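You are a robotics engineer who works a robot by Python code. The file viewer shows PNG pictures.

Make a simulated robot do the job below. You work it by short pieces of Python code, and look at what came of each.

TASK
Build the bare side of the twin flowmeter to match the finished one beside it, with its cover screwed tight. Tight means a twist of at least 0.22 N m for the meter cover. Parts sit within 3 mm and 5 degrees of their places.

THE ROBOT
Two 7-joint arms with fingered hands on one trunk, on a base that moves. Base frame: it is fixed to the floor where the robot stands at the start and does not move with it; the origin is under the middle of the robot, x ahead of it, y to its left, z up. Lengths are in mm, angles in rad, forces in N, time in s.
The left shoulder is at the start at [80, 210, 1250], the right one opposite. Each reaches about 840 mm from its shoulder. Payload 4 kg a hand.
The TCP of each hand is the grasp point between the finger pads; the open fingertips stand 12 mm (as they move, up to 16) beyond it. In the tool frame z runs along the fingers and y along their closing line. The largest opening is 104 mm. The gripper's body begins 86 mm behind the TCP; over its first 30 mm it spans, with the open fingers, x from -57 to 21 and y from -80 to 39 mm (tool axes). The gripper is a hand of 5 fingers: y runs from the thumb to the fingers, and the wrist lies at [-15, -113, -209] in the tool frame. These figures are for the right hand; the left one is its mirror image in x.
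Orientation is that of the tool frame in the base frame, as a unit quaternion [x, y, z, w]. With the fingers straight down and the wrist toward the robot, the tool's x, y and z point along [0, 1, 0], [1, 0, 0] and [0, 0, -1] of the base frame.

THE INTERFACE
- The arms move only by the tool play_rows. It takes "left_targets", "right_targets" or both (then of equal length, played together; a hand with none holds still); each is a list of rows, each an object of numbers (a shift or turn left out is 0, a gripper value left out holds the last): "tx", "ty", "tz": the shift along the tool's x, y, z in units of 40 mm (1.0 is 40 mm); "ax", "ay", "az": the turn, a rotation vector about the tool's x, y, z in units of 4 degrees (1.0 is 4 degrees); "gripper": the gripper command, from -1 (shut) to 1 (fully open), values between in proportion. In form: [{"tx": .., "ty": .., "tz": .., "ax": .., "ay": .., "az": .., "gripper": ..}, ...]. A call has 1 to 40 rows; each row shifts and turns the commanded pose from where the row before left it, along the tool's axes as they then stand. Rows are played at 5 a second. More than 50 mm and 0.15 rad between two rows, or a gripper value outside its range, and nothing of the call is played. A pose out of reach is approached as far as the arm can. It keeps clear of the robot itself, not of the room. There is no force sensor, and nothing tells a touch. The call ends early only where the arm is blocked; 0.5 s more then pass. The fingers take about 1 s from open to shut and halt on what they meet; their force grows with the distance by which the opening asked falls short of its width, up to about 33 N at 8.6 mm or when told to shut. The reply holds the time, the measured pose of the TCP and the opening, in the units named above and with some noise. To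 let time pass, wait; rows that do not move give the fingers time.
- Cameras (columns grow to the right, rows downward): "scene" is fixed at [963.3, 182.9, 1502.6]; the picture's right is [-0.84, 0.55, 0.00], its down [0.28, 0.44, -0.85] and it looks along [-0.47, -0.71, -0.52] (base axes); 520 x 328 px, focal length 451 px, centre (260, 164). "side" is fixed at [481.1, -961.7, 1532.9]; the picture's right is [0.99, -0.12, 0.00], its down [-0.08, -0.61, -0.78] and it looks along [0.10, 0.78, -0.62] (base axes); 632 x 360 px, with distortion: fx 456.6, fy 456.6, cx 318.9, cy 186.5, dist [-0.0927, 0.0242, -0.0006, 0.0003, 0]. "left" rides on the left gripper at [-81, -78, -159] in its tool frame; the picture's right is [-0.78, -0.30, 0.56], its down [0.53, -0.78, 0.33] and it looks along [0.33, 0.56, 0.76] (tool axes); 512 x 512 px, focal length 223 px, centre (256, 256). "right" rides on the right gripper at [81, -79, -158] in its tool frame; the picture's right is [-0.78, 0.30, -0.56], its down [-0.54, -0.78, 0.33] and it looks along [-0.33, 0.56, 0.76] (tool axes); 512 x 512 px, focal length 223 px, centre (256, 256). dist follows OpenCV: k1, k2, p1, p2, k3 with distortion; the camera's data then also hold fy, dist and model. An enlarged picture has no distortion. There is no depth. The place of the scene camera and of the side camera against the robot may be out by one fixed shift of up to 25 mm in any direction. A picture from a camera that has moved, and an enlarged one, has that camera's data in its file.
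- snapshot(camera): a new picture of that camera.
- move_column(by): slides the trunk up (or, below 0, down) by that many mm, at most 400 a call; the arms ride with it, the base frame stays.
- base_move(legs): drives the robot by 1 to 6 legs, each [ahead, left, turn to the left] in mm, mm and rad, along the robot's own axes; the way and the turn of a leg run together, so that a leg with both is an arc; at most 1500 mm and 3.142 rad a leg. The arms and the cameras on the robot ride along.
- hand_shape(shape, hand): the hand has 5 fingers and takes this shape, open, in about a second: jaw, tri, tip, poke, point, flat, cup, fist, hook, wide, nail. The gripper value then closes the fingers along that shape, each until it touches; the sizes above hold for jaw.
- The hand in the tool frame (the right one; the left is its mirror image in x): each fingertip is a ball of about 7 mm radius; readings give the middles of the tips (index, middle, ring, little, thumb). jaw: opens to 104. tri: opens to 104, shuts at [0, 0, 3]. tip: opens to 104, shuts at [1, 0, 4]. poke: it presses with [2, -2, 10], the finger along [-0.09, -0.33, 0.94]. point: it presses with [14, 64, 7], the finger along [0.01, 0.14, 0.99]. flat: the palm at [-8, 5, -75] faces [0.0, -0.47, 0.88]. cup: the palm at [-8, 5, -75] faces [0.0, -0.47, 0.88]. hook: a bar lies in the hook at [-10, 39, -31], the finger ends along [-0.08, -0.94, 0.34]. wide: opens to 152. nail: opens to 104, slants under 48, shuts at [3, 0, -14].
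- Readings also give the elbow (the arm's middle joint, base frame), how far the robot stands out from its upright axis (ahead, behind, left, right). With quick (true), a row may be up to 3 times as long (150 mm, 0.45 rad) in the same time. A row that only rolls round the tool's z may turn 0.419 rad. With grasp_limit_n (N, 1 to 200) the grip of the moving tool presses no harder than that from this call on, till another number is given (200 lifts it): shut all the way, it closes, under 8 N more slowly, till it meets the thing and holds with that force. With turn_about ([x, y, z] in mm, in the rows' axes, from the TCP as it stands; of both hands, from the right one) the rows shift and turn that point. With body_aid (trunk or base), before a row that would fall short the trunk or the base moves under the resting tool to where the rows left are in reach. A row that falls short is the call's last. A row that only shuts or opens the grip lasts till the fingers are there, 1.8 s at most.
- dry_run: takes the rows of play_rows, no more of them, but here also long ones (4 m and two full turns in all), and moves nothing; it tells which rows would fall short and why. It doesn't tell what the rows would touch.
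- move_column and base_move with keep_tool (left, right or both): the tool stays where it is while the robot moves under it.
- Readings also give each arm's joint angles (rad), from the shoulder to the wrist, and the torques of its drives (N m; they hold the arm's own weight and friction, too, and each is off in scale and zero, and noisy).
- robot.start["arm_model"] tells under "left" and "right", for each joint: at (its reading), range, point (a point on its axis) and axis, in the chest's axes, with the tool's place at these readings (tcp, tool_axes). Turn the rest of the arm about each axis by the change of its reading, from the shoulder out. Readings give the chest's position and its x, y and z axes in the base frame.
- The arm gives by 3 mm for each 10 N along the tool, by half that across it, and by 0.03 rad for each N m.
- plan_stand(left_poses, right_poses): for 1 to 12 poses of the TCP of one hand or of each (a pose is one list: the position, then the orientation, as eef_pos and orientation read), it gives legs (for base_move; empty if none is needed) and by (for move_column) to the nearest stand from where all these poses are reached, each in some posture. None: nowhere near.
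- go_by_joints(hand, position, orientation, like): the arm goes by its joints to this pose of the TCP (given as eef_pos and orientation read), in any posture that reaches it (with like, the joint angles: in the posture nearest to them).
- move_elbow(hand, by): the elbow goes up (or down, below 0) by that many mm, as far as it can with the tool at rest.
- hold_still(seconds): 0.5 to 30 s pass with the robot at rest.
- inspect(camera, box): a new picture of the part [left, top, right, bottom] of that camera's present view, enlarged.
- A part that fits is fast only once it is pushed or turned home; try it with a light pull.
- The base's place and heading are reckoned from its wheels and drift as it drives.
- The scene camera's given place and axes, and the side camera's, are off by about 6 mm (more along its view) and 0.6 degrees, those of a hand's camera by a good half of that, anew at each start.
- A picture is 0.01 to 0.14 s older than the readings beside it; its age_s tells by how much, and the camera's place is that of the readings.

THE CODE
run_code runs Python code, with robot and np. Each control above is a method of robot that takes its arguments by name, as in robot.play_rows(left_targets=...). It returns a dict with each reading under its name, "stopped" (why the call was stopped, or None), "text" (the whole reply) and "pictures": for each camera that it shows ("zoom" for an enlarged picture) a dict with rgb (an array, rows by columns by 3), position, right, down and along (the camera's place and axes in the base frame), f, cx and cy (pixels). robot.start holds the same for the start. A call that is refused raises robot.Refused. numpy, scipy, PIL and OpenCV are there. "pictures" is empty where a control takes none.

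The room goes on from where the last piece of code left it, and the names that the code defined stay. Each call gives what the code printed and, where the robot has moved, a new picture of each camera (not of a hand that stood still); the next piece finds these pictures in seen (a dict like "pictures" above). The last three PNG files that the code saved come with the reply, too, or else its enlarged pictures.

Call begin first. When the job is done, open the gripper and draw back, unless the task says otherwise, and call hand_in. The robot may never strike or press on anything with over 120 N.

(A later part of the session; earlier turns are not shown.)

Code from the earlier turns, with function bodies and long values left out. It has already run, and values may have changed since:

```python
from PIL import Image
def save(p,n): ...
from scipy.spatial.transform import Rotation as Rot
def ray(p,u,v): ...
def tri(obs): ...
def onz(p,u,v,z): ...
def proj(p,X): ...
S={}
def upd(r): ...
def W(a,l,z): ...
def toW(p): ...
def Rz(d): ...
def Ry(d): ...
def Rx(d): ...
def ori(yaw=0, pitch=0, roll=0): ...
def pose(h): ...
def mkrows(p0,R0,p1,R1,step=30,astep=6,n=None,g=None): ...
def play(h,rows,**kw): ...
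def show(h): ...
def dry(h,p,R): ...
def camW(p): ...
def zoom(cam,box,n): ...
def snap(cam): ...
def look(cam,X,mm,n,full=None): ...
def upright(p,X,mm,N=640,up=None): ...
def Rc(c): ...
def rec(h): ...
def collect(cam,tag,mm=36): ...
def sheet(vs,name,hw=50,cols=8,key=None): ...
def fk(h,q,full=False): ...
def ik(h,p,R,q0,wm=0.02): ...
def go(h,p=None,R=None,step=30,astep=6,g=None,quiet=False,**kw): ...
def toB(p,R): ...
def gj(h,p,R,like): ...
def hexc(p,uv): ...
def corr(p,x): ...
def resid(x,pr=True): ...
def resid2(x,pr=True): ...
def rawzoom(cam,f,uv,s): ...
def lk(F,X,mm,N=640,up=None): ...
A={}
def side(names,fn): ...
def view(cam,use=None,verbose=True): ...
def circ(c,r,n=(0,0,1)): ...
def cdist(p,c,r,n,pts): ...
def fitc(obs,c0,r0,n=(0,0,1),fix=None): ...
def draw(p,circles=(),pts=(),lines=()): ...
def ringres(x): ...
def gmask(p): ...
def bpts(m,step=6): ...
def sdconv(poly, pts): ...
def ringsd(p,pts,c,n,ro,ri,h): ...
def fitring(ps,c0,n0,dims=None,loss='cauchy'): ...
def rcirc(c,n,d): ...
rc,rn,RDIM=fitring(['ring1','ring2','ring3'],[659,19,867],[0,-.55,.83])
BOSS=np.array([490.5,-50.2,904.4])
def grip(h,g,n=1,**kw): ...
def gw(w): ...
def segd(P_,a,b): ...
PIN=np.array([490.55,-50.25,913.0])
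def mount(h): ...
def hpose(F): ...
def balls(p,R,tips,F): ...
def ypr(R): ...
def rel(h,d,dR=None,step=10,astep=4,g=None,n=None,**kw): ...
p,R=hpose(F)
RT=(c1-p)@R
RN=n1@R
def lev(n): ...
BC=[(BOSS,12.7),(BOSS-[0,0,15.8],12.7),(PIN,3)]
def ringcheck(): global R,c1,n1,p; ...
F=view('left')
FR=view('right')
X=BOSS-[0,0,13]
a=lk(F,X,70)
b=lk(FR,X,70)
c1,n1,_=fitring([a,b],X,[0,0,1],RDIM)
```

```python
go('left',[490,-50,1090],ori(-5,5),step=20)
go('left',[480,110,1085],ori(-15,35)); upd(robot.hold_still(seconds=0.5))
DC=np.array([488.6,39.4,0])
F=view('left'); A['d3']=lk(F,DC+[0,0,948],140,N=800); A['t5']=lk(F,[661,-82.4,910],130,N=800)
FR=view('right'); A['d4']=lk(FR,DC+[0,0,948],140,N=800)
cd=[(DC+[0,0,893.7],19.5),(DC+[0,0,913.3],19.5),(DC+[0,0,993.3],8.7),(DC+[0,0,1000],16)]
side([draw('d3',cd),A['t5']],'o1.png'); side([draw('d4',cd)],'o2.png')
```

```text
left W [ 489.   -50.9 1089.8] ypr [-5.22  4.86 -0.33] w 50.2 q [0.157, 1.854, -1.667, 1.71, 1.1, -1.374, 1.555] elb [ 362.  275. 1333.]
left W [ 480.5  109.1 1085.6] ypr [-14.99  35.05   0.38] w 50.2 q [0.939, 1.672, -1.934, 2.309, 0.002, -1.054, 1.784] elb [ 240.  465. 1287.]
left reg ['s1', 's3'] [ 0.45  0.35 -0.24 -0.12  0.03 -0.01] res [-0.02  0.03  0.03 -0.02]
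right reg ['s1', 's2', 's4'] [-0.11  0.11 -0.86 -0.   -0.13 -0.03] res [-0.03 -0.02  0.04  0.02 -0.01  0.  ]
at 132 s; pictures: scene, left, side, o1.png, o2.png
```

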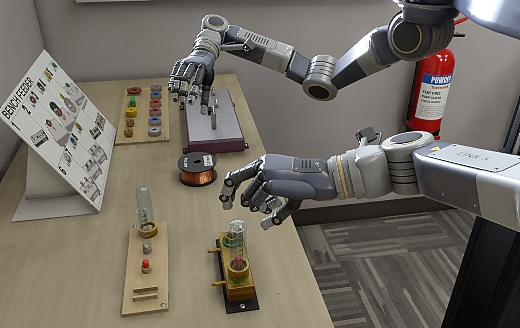

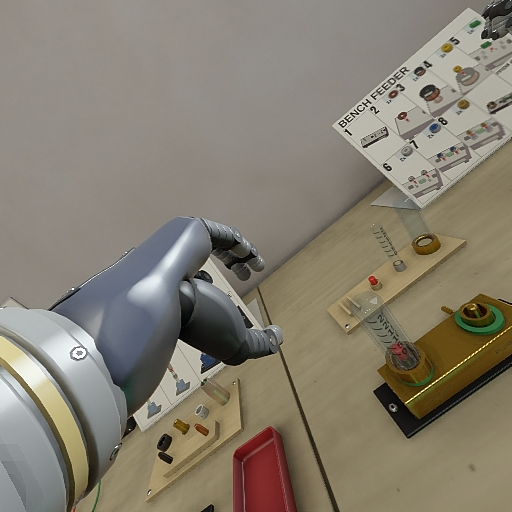

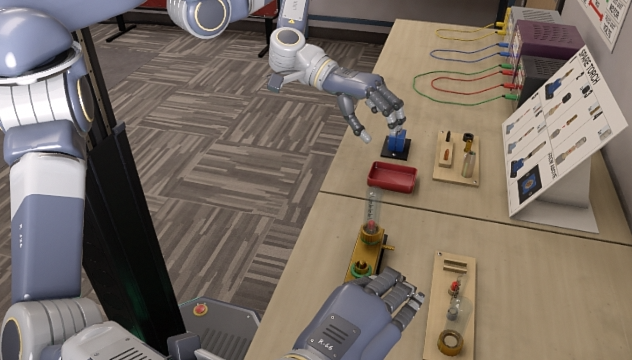

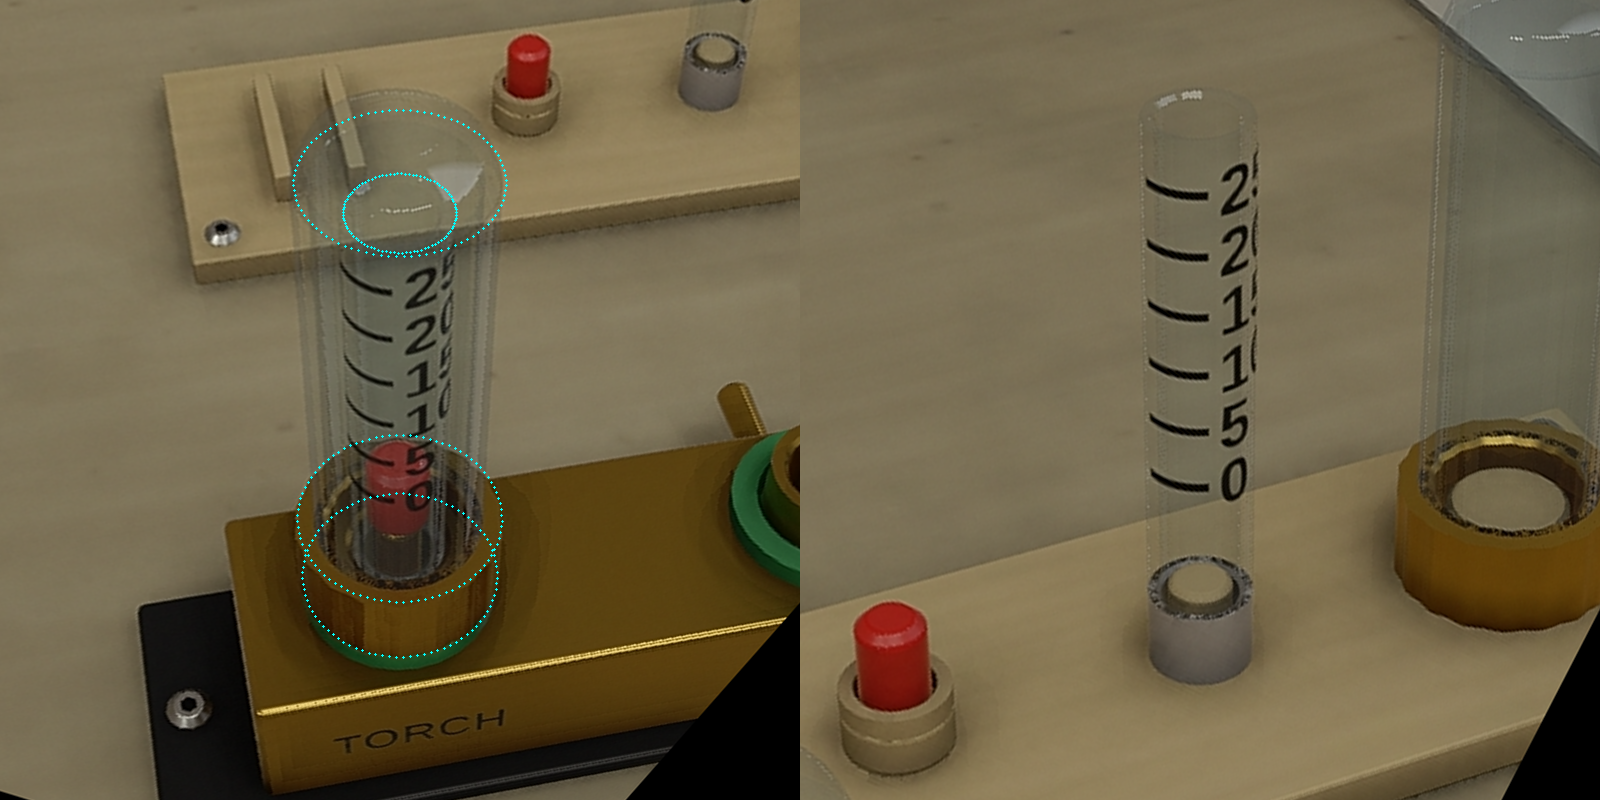

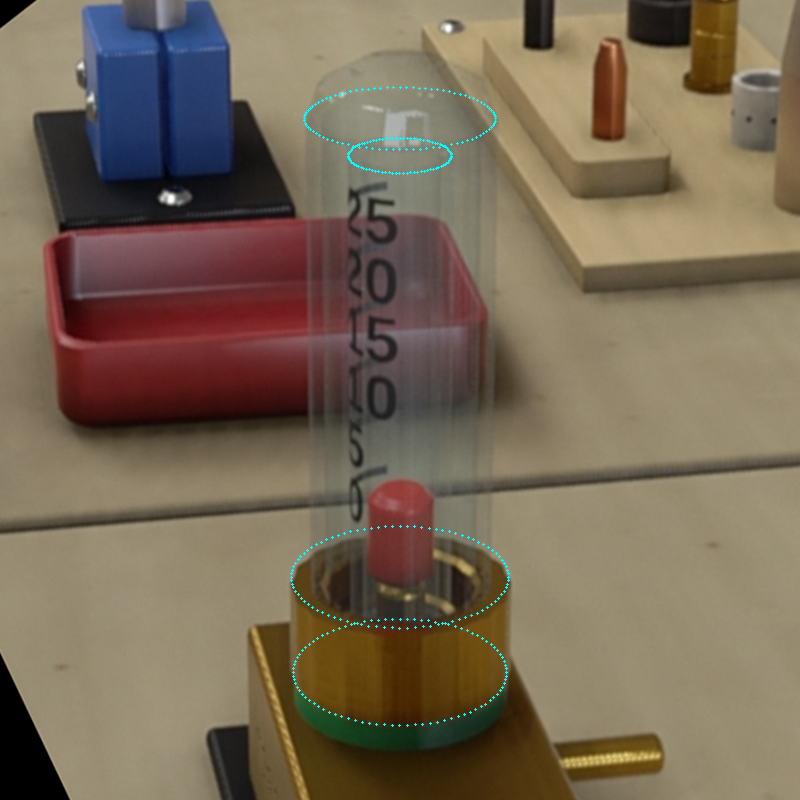

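```python
def oncyl(p,u,v,c,r):
    o,d=ray(p,u,v); oc=o[:2]-np.asarray(c)[:2]; a=d[:2]@d[:2]; b=oc@d[:2]; disc=b*b-a*(oc@oc-r*r)
    t=(-b-np.sqrt(max(disc,0)))/a; X=o+t*d; return round(float(np.degrees(np.arctan2(X[1]-c[1],X[0]-c[0]))%360),1), round(float(X[2]),1)
print([oncyl(A['d3'],u,v,DC,8.8) for u,v in[(391,293),(391,340),(392,384),(392,425),(393,463),(393,500)]])
TC=np.array([660.9,-82.35,0])
print([oncyl(A['t5'],u,v,TC,8.8) for u,v in[(408,196),(408,257),(408,317),(409,376),(409,433),(409,488)]])
print([oncyl(A['tube1'],u,v,TC,8.8) for u,v in[(258,253),(258,291),(259,328),(260,364),(261,400),(261,434)]])
print([oncyl(A['tube3'],u,v,TC,8.8) for u,v in[(222,280),(226,338),(230,394),(232,420)]])
print([oncyl(A['done1'],u,v,DC,8.8) for u,v in[(342,248),(341,281),(340,312),(340,340)]])
print('float top done',tri([(A['d3'],399,457),(A['d4'],401,486)]))
side([draw('t5',[(TC+[0,0,962],8.8),(TC+[0,0,857.3],8.7),(TC+[0,0,871.3],8.7),(TC+[0,0,962],7)]),draw('d4',[(DC+[0,0,914],4.5),(DC+[0,0,915],6),(DC+[0,0,931],6)])],'o1.png')
```

```text
[(160.8, 984.5), (160.5, 973.6), (161.3, 962.7), (161.0, 951.9), (161.9, 941.3), (161.6, 930.3)]
[(164.4, 953.3), (164.5, 942.5), (164.6, 931.6), (165.8, 920.5), (165.9, 909.6), (166.0, 898.7)]
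[(167.3, 952.1), (165.7, 941.3), (166.0, 930.4), (166.4, 919.4), (166.7, 908.2), (165.2, 897.4)]
[(163.5, 952.8), (163.7, 931.4), (164.2, 909.0), (164.6, 897.9)]
[(159.4, 984.1), (158.9, 973.1), (158.4, 962.0), (159.6, 951.2)]
float top done (array([488.9,  39.5, 931.2]), [0.1, 0.1])
at 132 s; pictures: o1.png
```

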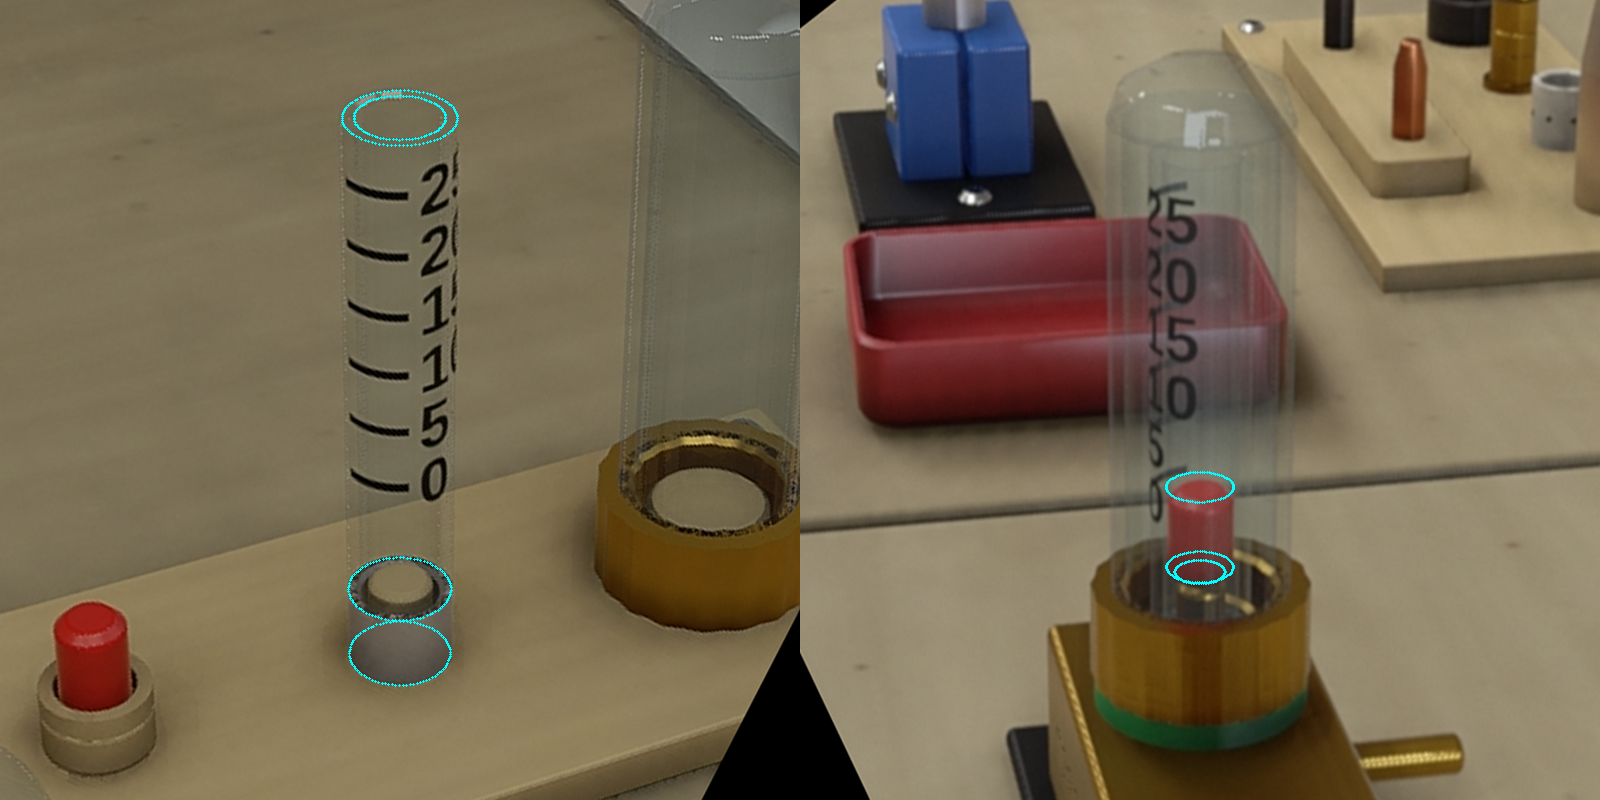

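```python
go('left',[600,-20,1090],ori(-5,15),g=gw(42))
go('left',[659.8,-82.3,1020],ori(0,0),step=20)
go('left',[659.8,-82.3,985],ori(0,0),step=10); upd(robot.hold_still(seconds=0.5))
F=view('left'); p,R=hpose(F); print(p.round(1),ypr(R))
tgt=np.array([659.8,-82.3,945])
rel('left',tgt-p,step=8); upd(robot.hold_still(seconds=0.5)); show('left')
F=view('left'); p,R=hpose(F); print(p.round(1),ypr(R),S['left_fingertips'])
tips=[[-8.7,28,4.1],[8.7,28,4.1],[0,-28.4,2.8]]
X=TC+[0,0,935]
vs=[lk(F,X,90),lk(view('right'),X,90),lk(view('scene'),X,90)]
side([draw(x,balls(p,R,tips,x)+[(TC+[0,0,962.3],8.8),(TC+[0,0,941],8.8)]) for x in vs],'o1.png')
```

```text
left W [ 598.9  -17.5 1091.1] ypr [-5.41 15.05  0.23] w 42.3 q [0.239, 1.791, -1.744, 1.532, 0.881, -1.148, 1.442] elb [ 359.  298. 1319.]
left W [ 661.2  -84.7 1019.4] ypr [ 0.27 -0.06 -0.1 ] w 42.3 q [-0.171, 1.585, -1.723, 0.759, 1.126, -1.115, 1.086] elb [ 379.  182. 1262.]
left W [662.3 -80.9 984.2] ypr [ 0.27 -0.    0.  ] w 42.3 q [-0.168, 1.518, -1.735, 0.749, 1.077, -1.065, 1.112] elb [ 378.  183. 1244.]
left reg ['s1', 's2', 's4'] [ 0.57  0.26 -1.39 -0.03  0.02  0.02] res [-0.03  0.08  0.11 -0.03 -0.04 -0.03]
[661.4 -82.1 985.1] [ 0.26  0.03 -0.17]
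left W [658.1 -82.5 944.1] ypr [ 0.27 -0.    0.  ] w 42.3 q [-0.183, 1.47, -1.792, 0.726, 1.068, -1.0, 1.155] elb [ 374.  174. 1223.]
left reg ['s1', 's2'] [ 1.44 -0.17 -1.2   0.02  0.07  0.08] res [-0.03 -0.01  0.06  0.01]
[658.6 -82.9 944.8] [ 0.26  0.01 -0.16] [[-8.7, 28.2, 3.8], [8.0, 27.9, 4.4], [25.2, -7.0, -56.7], [36.0, -7.8, -62.3], [0.6, -28.9, 2.2]]
right reg ['s1', 's2', 's4'] [ 0.23 -0.08 -2.71 -0.02 -0.07  0.05] res [-0.08 -0.03  0.06  0.14  0.02 -0.07]
scene no screws
at 139 s; pictures: scene, left, side, o1.png
```

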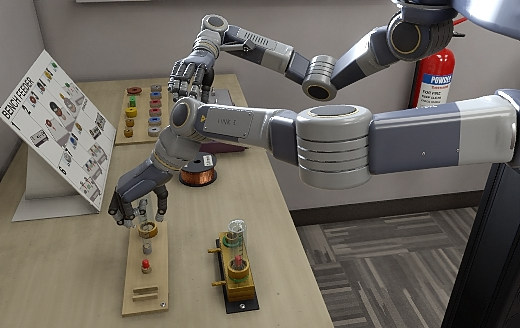

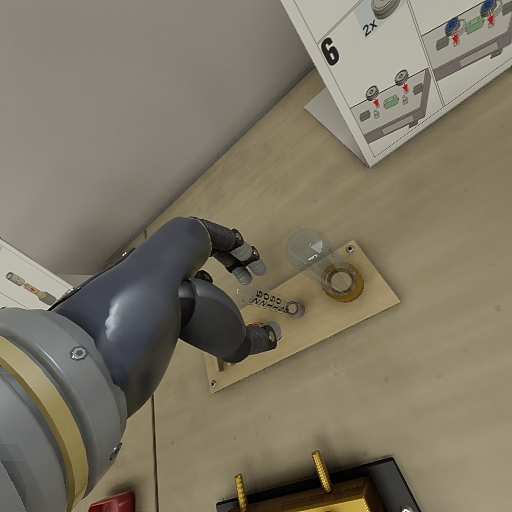

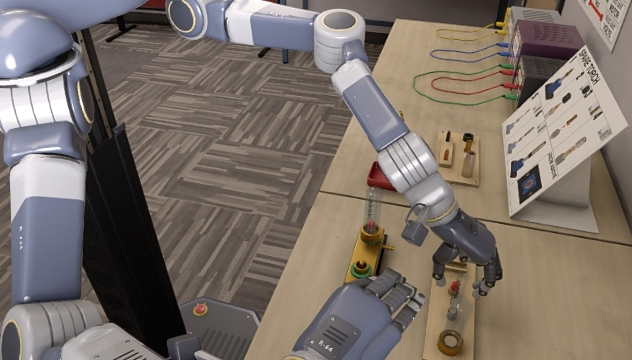

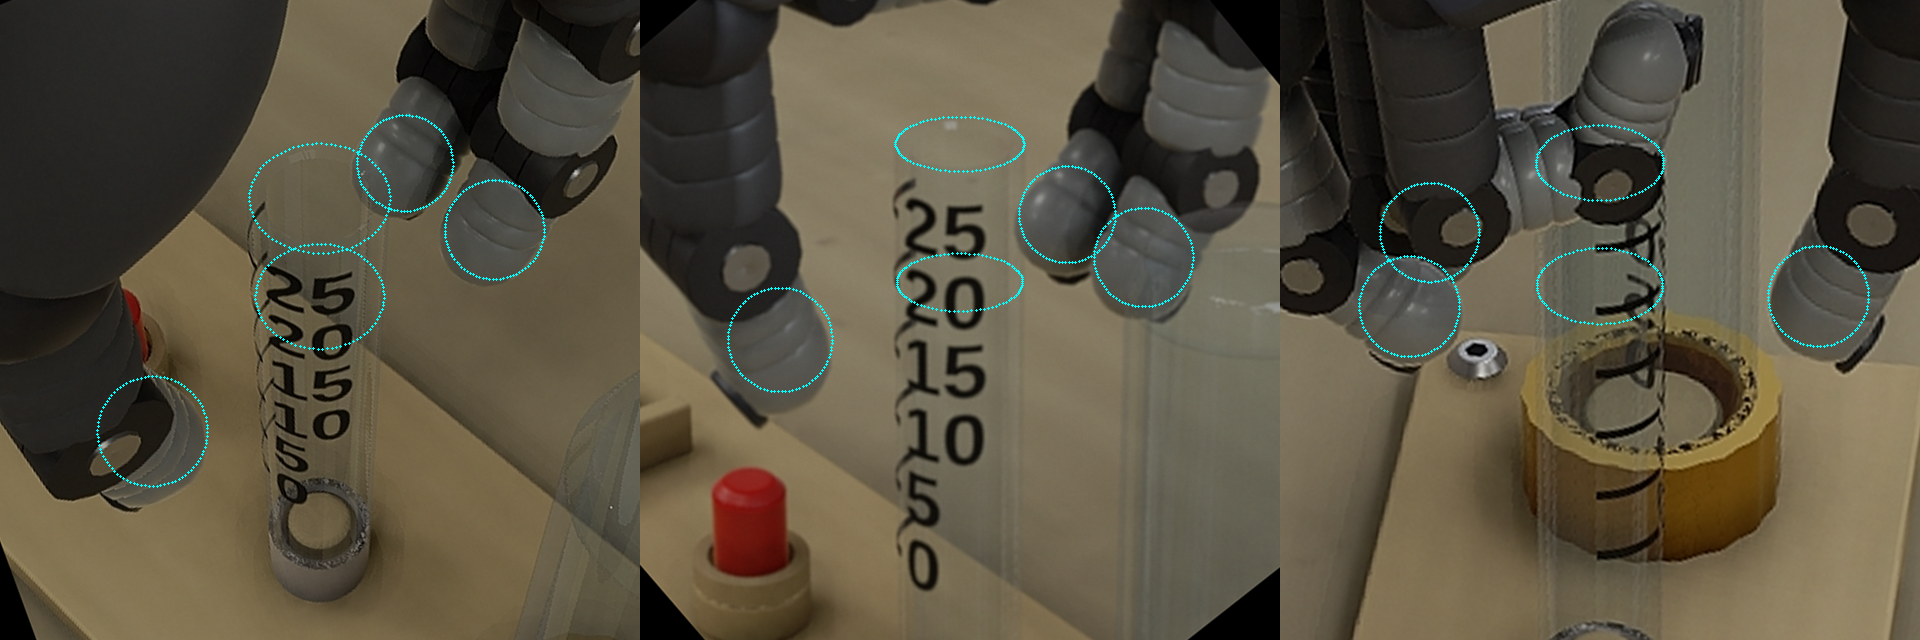

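```python
rel('left',[1.0,0.5,0],n=2); grip('left',gw(26),2)
grip('left',-1,1,grasp_limit_n=7); upd(robot.hold_still(seconds=1.0)); show('left'); print(S['left_fingertips'])
F=view('left'); p,R=hpose(F); print(p.round(1),ypr(R))
X=TC+[0,0,912]
vs=[lk(F,X,130),lk(view('right'),X,130),lk(view('scene'),X,130)]
side([draw(x,[(TC+[0,0,962.3],8.8),(TC+[0,0,857.3],8.8)]) for x in vs],'o1.png')
```

```text
left W [660.5 -81.3 945. ] ypr [ 0.27 -0.06 -0.1 ] w 10.1 q [-0.183, 1.468, -1.791, 0.721, 1.07, -0.998, 1.148] elb [ 375.  176. 1226.]
[[-7.9, 11.1, 3.9], [8.5, 11.2, 4.8], [24.6, -5.1, -65.4], [37.2, -6.4, -69.9], [-0.2, -14.0, 3.1]]
left reg ['s1', 's2'] [-0.1  -0.54 -1.87  0.01 -0.01  0.01] res [-0.03  0.01  0.03 -0.03]
[660.4 -81.9 945.1] [ 0.27  0.01 -0.11]
right reg ['s1', 's2', 's4'] [ 0.26 -0.1  -2.68 -0.02 -0.07  0.05] res [-0.08 -0.03  0.06  0.14  0.02 -0.08]
scene no screws
at 143 s; pictures: scene, left, side, o1.png
```

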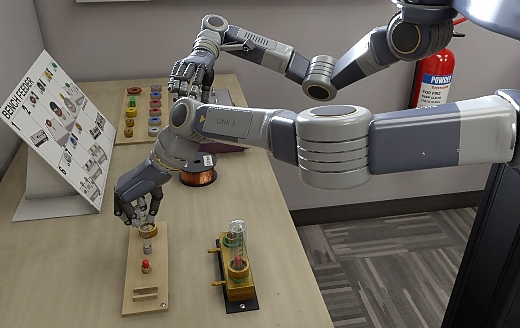

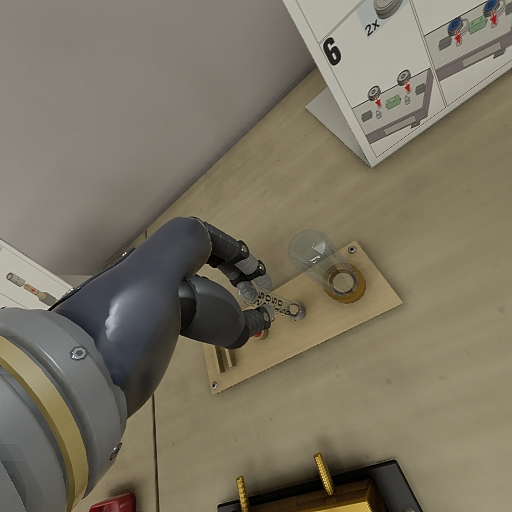

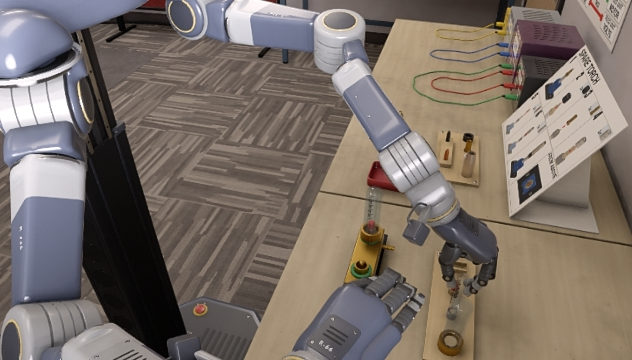

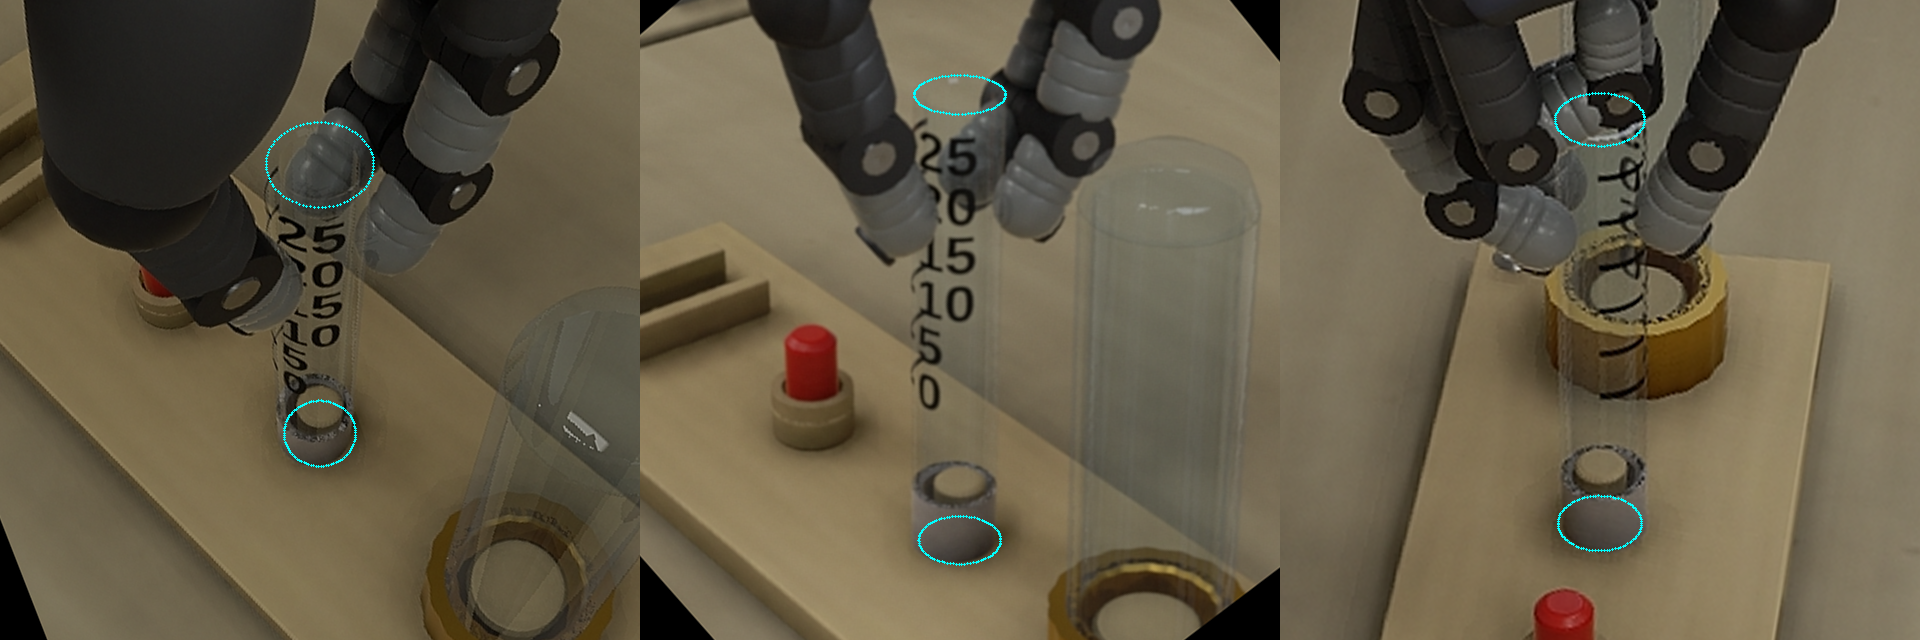

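```python
rel('left',[0,0,24],step=4); upd(robot.hold_still(seconds=1.0)); show('left'); print(S['left_fingertips'])
F=view('left'); p,R=hpose(F); print(p.round(1),ypr(R))
X=TC+[0,0,912+24]
vs=[lk(F,X,130),lk(view('right'),X,130),lk(view('scene'),X,130)]
side([draw(x,[(TC+[0,0,962.3+24],8.8),(TC+[0,0,857.3+24],8.8)]) for x in vs],'o1.png')
```

```text
left W [660.1 -81.1 968.9] ypr [ 0.27 -0.06 -0.1 ] w 8.7 q [-0.164, 1.508, -1.763, 0.757, 1.079, -1.044, 1.134] elb [ 379.  181. 1236.]
[[-7.9, 11.1, 3.9], [8.5, 11.2, 4.8], [25.6, -3.4, -65.9], [36.8, -5.3, -71.3], [1.3, -14.3, 3.1]]
left reg ['s1', 's2', 's4'] [-0.07 -0.3  -0.33  0.05 -0.02  0.1 ] res [-0.04  0.05  0.13 -0.03 -0.05 -0.02]
[659.5 -80.9 969.3] [ 0.26  0.   -0.15]
right reg ['s1', 's2', 's4'] [ 0.23 -0.1  -2.68 -0.01 -0.07  0.05] res [-0.08 -0.03  0.06  0.14  0.02 -0.08]
scene no screws
at 146 s; pictures: scene, left, side, o1.png
```

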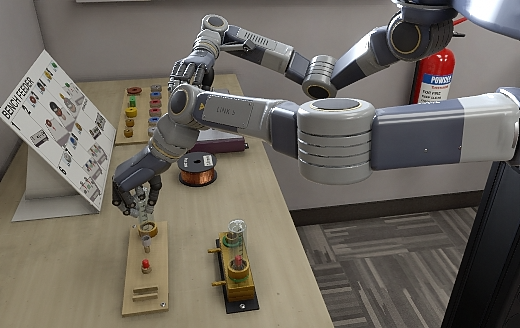

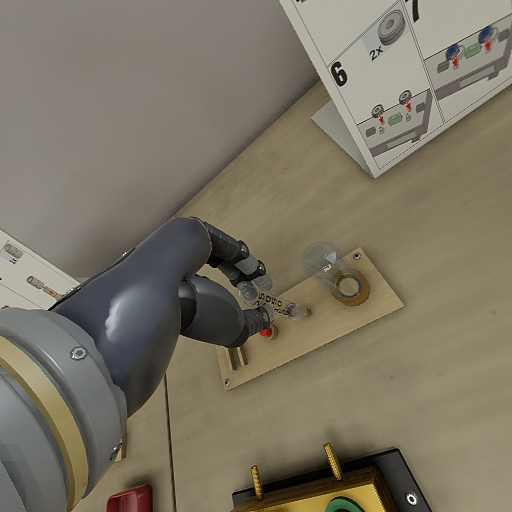

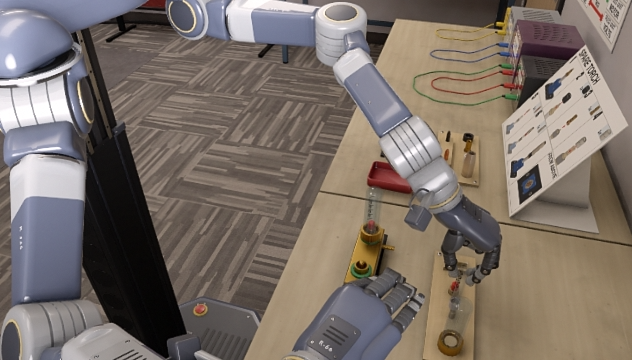

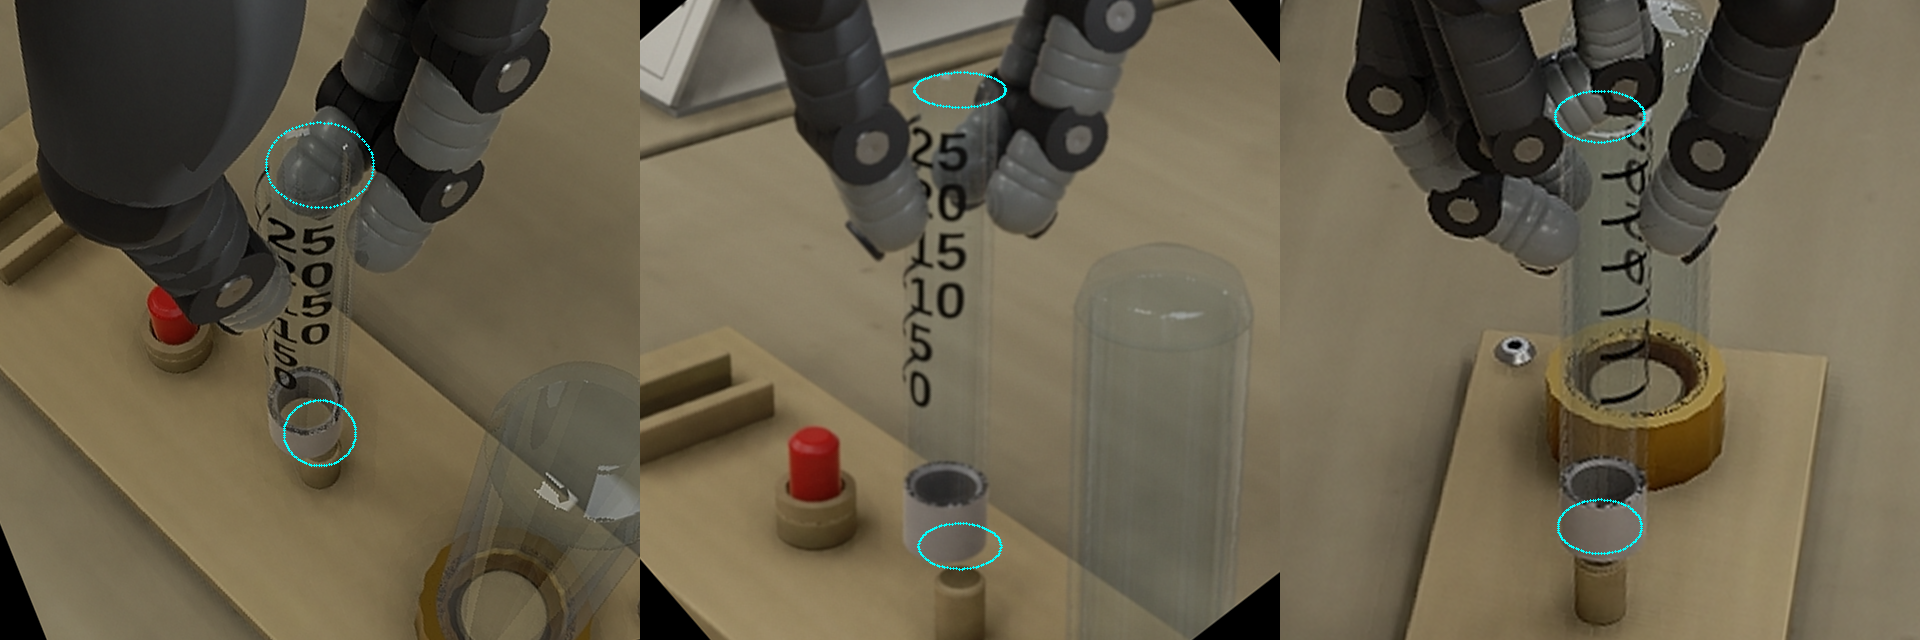

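```python
rel('left',[0,0,70],step=12)
go('left',[491,-52,1035],ori(-4.3,0),step=15,astep=2)
go('left',[491,-52,1008],ori(-4.3,0),step=8); upd(robot.hold_still(seconds=1.0)); show('left')
F=view('left'); p,R=hpose(F); print(p.round(1),ypr(R))
FR=view('right'); FS=view('side'); FC=view('scene')
X=np.array([490.5,-50.2,918])
vf=[lk(f,X,50) for f in(F,FR,FS)]
side([draw(x,[(BOSS,12.7),(BOSS+[0,0,16],8.7),(BOSS+[0,0,30],8.7)]) for x in vf],'o1.png')
X=np.array([490.5,-50.2,968])
vt=[lk(f,X,130) for f in(F,FR,FS)]
side([draw(x,[(BOSS+[0,0,16],8.7),(BOSS+[0,0,121],8.8)]) for x in vt],'o2.png')
```

```text
left W [ 492.1  -52.3 1034. ] ypr [-4.37  0.06  0.1 ] w 8.7 q [0.129, 1.689, -1.714, 1.639, 1.023, -1.354, 1.534] elb [ 374.  271. 1292.]
left W [ 491.2  -50.4 1007.8] ypr [-4.63  0.06  0.1 ] w 8.7 q [0.126, 1.634, -1.756, 1.639, 0.96, -1.332, 1.566] elb [ 377.  271. 1278.]
left W [ 491.3  -50.4 1008.2] ypr [-4.63  0.06  0.1 ] w 9.5 q [0.126, 1.634, -1.754, 1.639, 0.96, -1.332, 1.566] elb [ 377.  271. 1278.]
left reg ['s1', 's2', 's4'] [-0.37 -0.25 -0.09  0.03 -0.03  0.03] res [-0.02  0.03  0.05 -0.02 -0.04 -0.03]
[ 490.6  -51.2 1008.7] [-4.55  0.01  0.17]
right reg ['s1', 's2', 's4'] [ 0.25 -0.1  -2.71 -0.02 -0.07  0.05] res [-0.08 -0.03  0.06  0.14  0.02 -0.08]
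side no screws
scene no screws
at 152 s; pictures: scene, left, side, o1.png, o2.png
```

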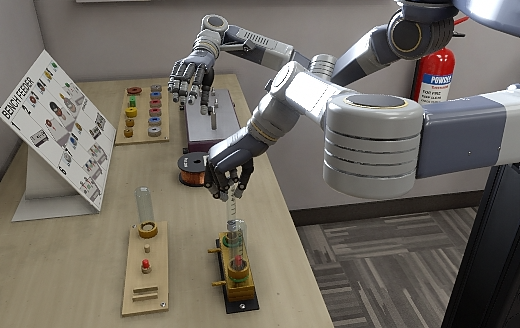

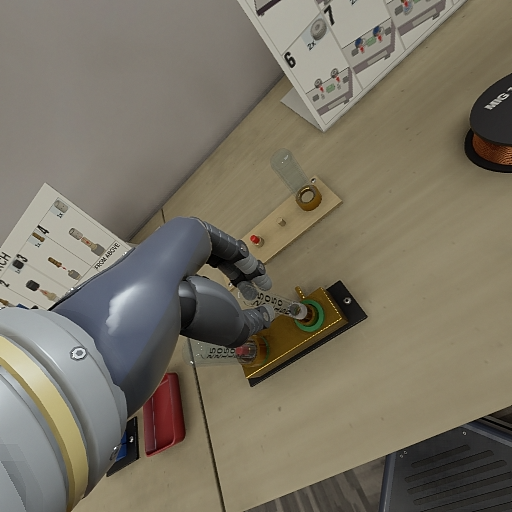

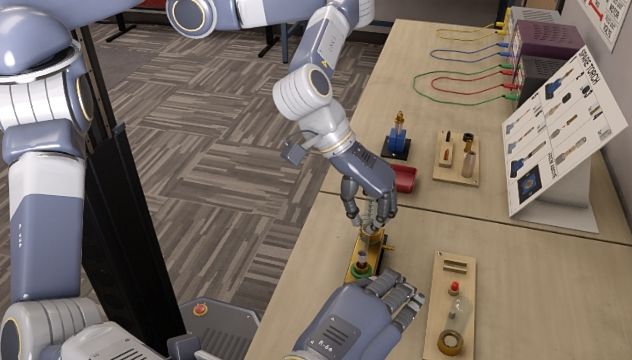

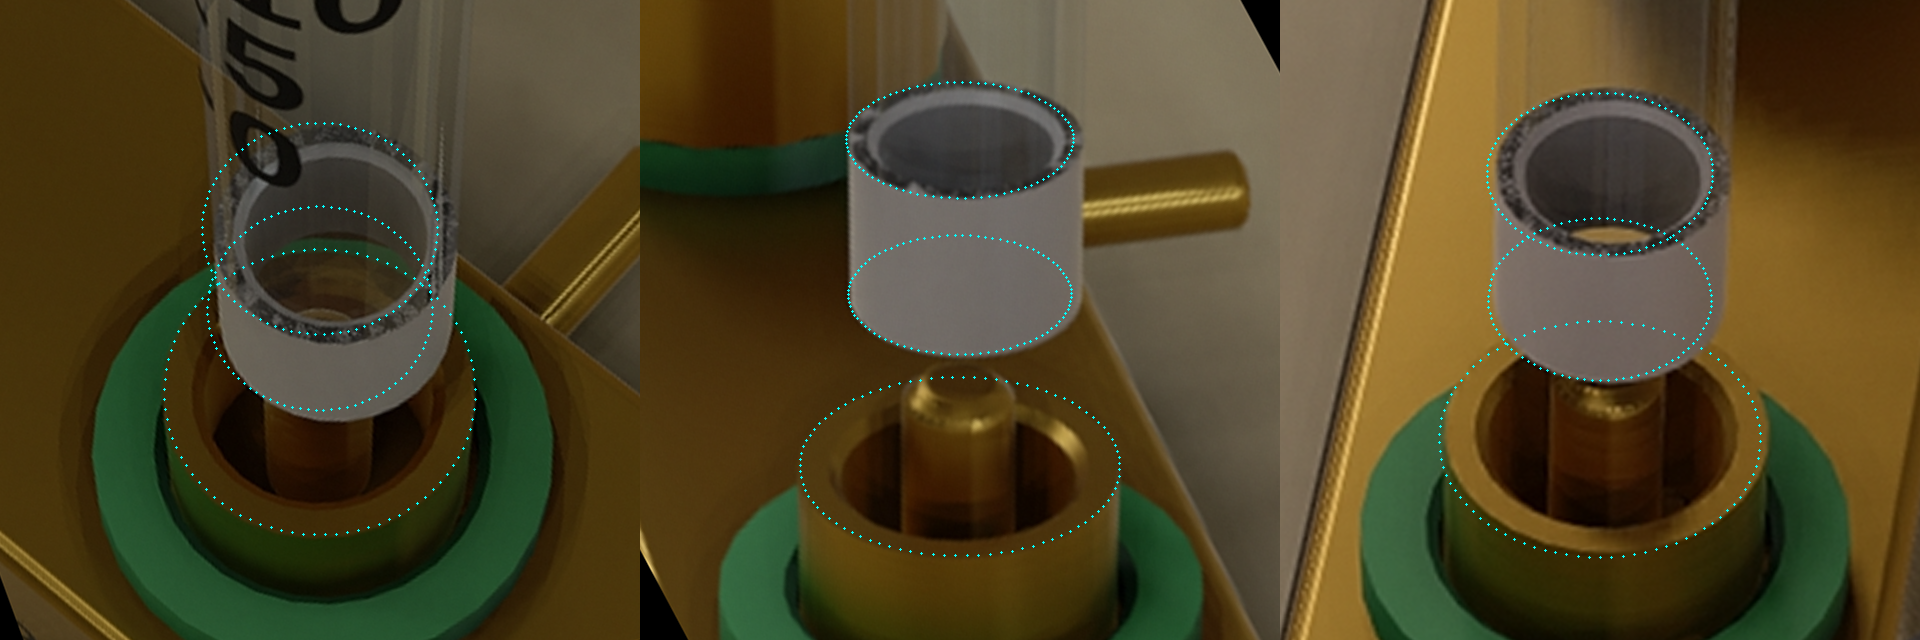

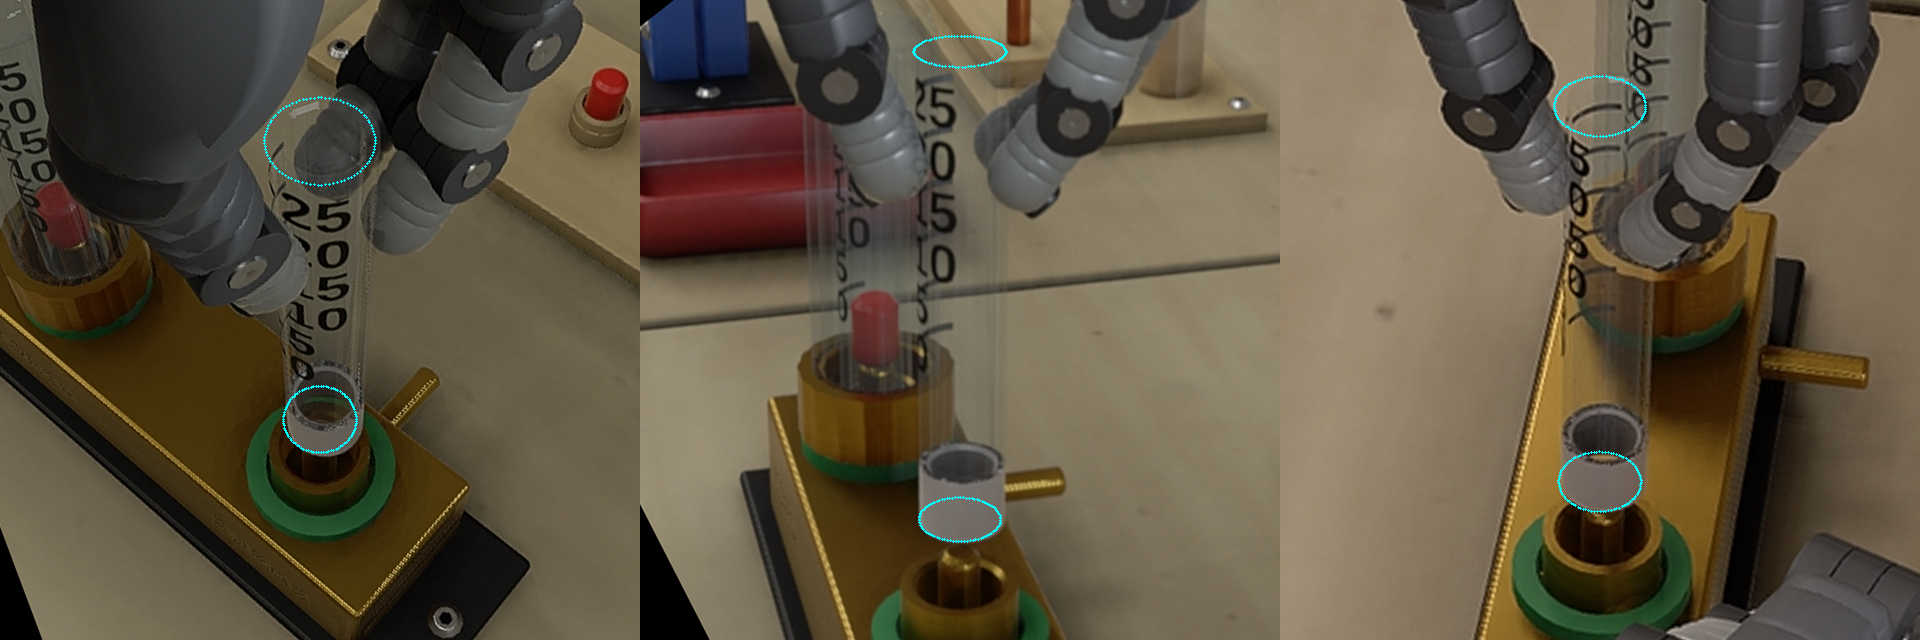

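```python
print(tri([(vf[0],337,233),(vf[1],326.5,141),(vf[2],326,174)]))
rel('left',[-0.4,1.1,0],n=2); rel('left',[0,0,-14],step=3); upd(robot.hold_still(seconds=0.7)); show('left')
def footcheck(z):
    global vf,F,FR,FS,p,R
    F=view('left'); p,R=hpose(F); print(p.round(1),ypr(R)); FR=view('right',verbose=False); FS=view('side',verbose=False)
    vf=[lk(f,[490.5,-50.2,910],44) for f in(F,FR,FS)]
    side([draw(x,[(BOSS,12.7),([490.5,-50.2,z],9),([490.5,-50.2,z+14],9)]) for x in vf],'o1.png')
footcheck(906.4)
```

```text
(array([490.9, -51.4, 935.1]), [0.3, 0.2, 0.5])
left W [491.2 -50.  994.8] ypr [-4.63  0.12  0.2 ] w 8.4 q [0.126, 1.618, -1.784, 1.637, 0.937, -1.311, 1.585] elb [ 374.  271. 1273.]
left reg ['s1', 's2'] [-0.11 -0.69 -0.47  0.12 -0.02  0.1 ] res [-0.05 -0.02  0.04 -0.  ]
[490.  -50.  995.2] [-4.56  0.    0.14]
at 155 s; pictures: scene, left, side, o1.png
```

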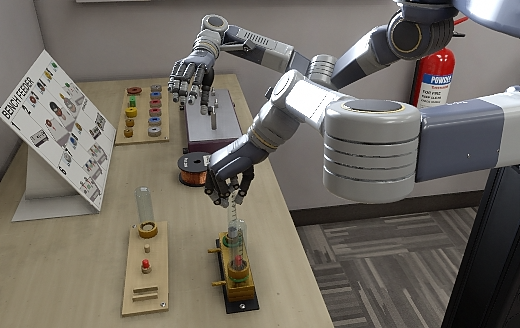

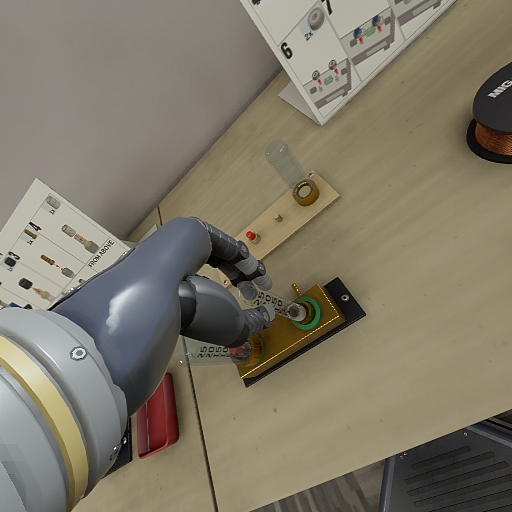

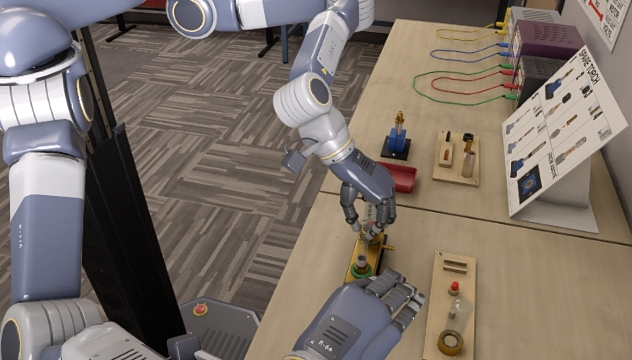

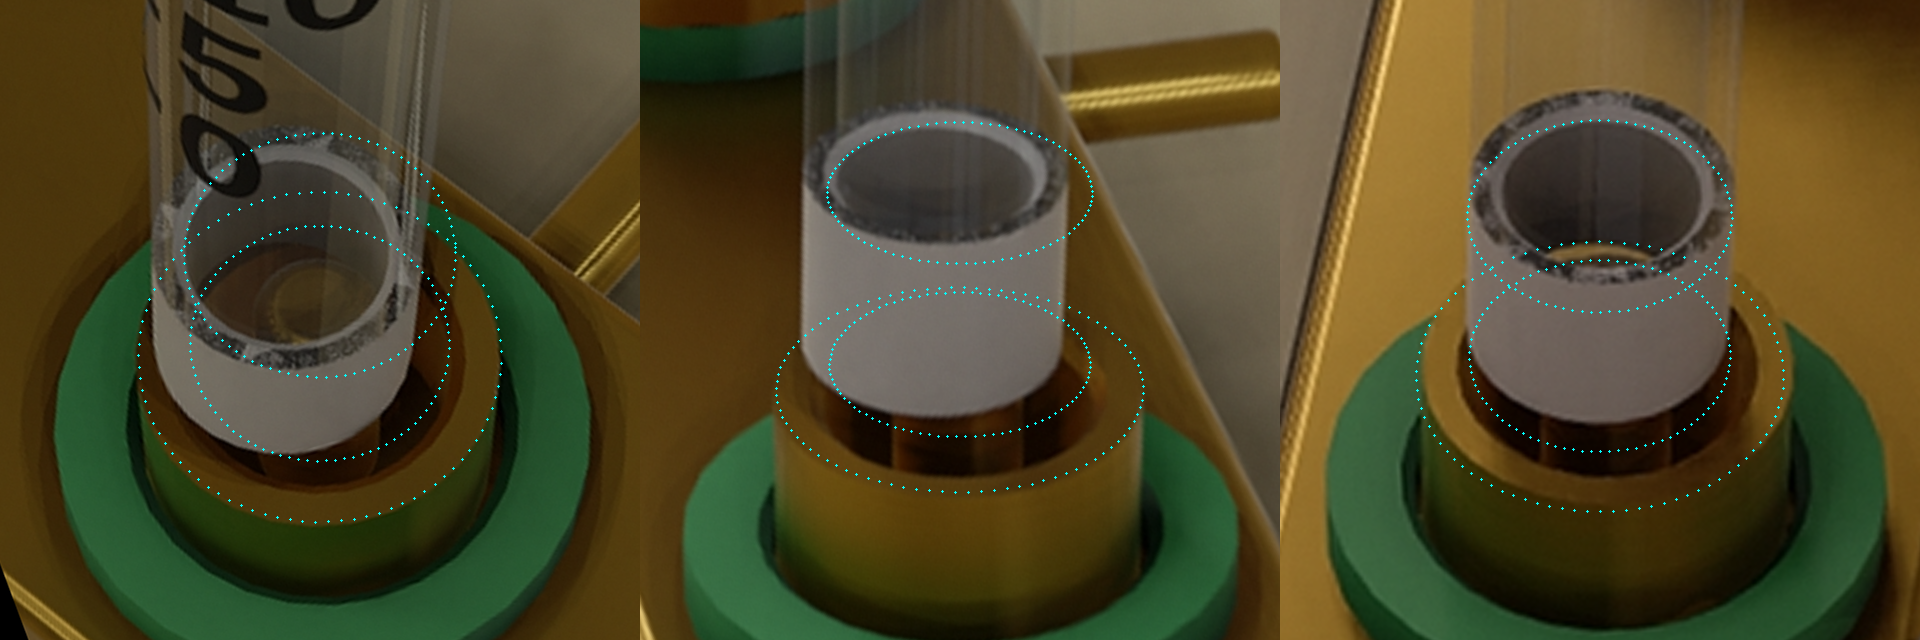

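```python
T=[]
for i in range(4):
    upd(robot.hold_still(seconds=0.7)); print(S['left_width'],S['left_fingertips'])
    F=view('left',verbose=False); FR=view('right',verbose=False)
    T.append(np.vstack([draw(lk(f,[490.5,-50.2,910],44,N=400),[(BOSS,12.7),([490.5,-50.2,921],9)])['rgb'] for f in(F,FR)]))
Image.fromarray(np.hstack(T)).save('o1.png')
```

```text
8.2 [[-8.7, 11.6, 4.9], [8.5, 11.2, 4.8], [25.6, -3.4, -65.9], [36.8, -5.3, -71.3], [-0.3, -13.0, 4.0]]
8.2 [[-8.7, 11.6, 4.9], [8.5, 11.2, 4.8], [25.6, -3.4, -65.9], [36.8, -5.3, -71.3], [-0.3, -13.0, 4.0]]
8.6 [[-9.2, 10.7, 3.9], [8.5, 11.2, 4.8], [25.6, -3.4, -65.9], [36.8, -5.3, -71.3], [-0.3, -13.0, 4.0]]
9.2 [[-9.2, 10.7, 3.9], [8.5, 11.2, 4.8], [25.6, -3.4, -65.9], [36.8, -5.3, -71.3], [-0.3, -13.0, 4.0]]
at 158 s; pictures: scene, side, o1.png
```

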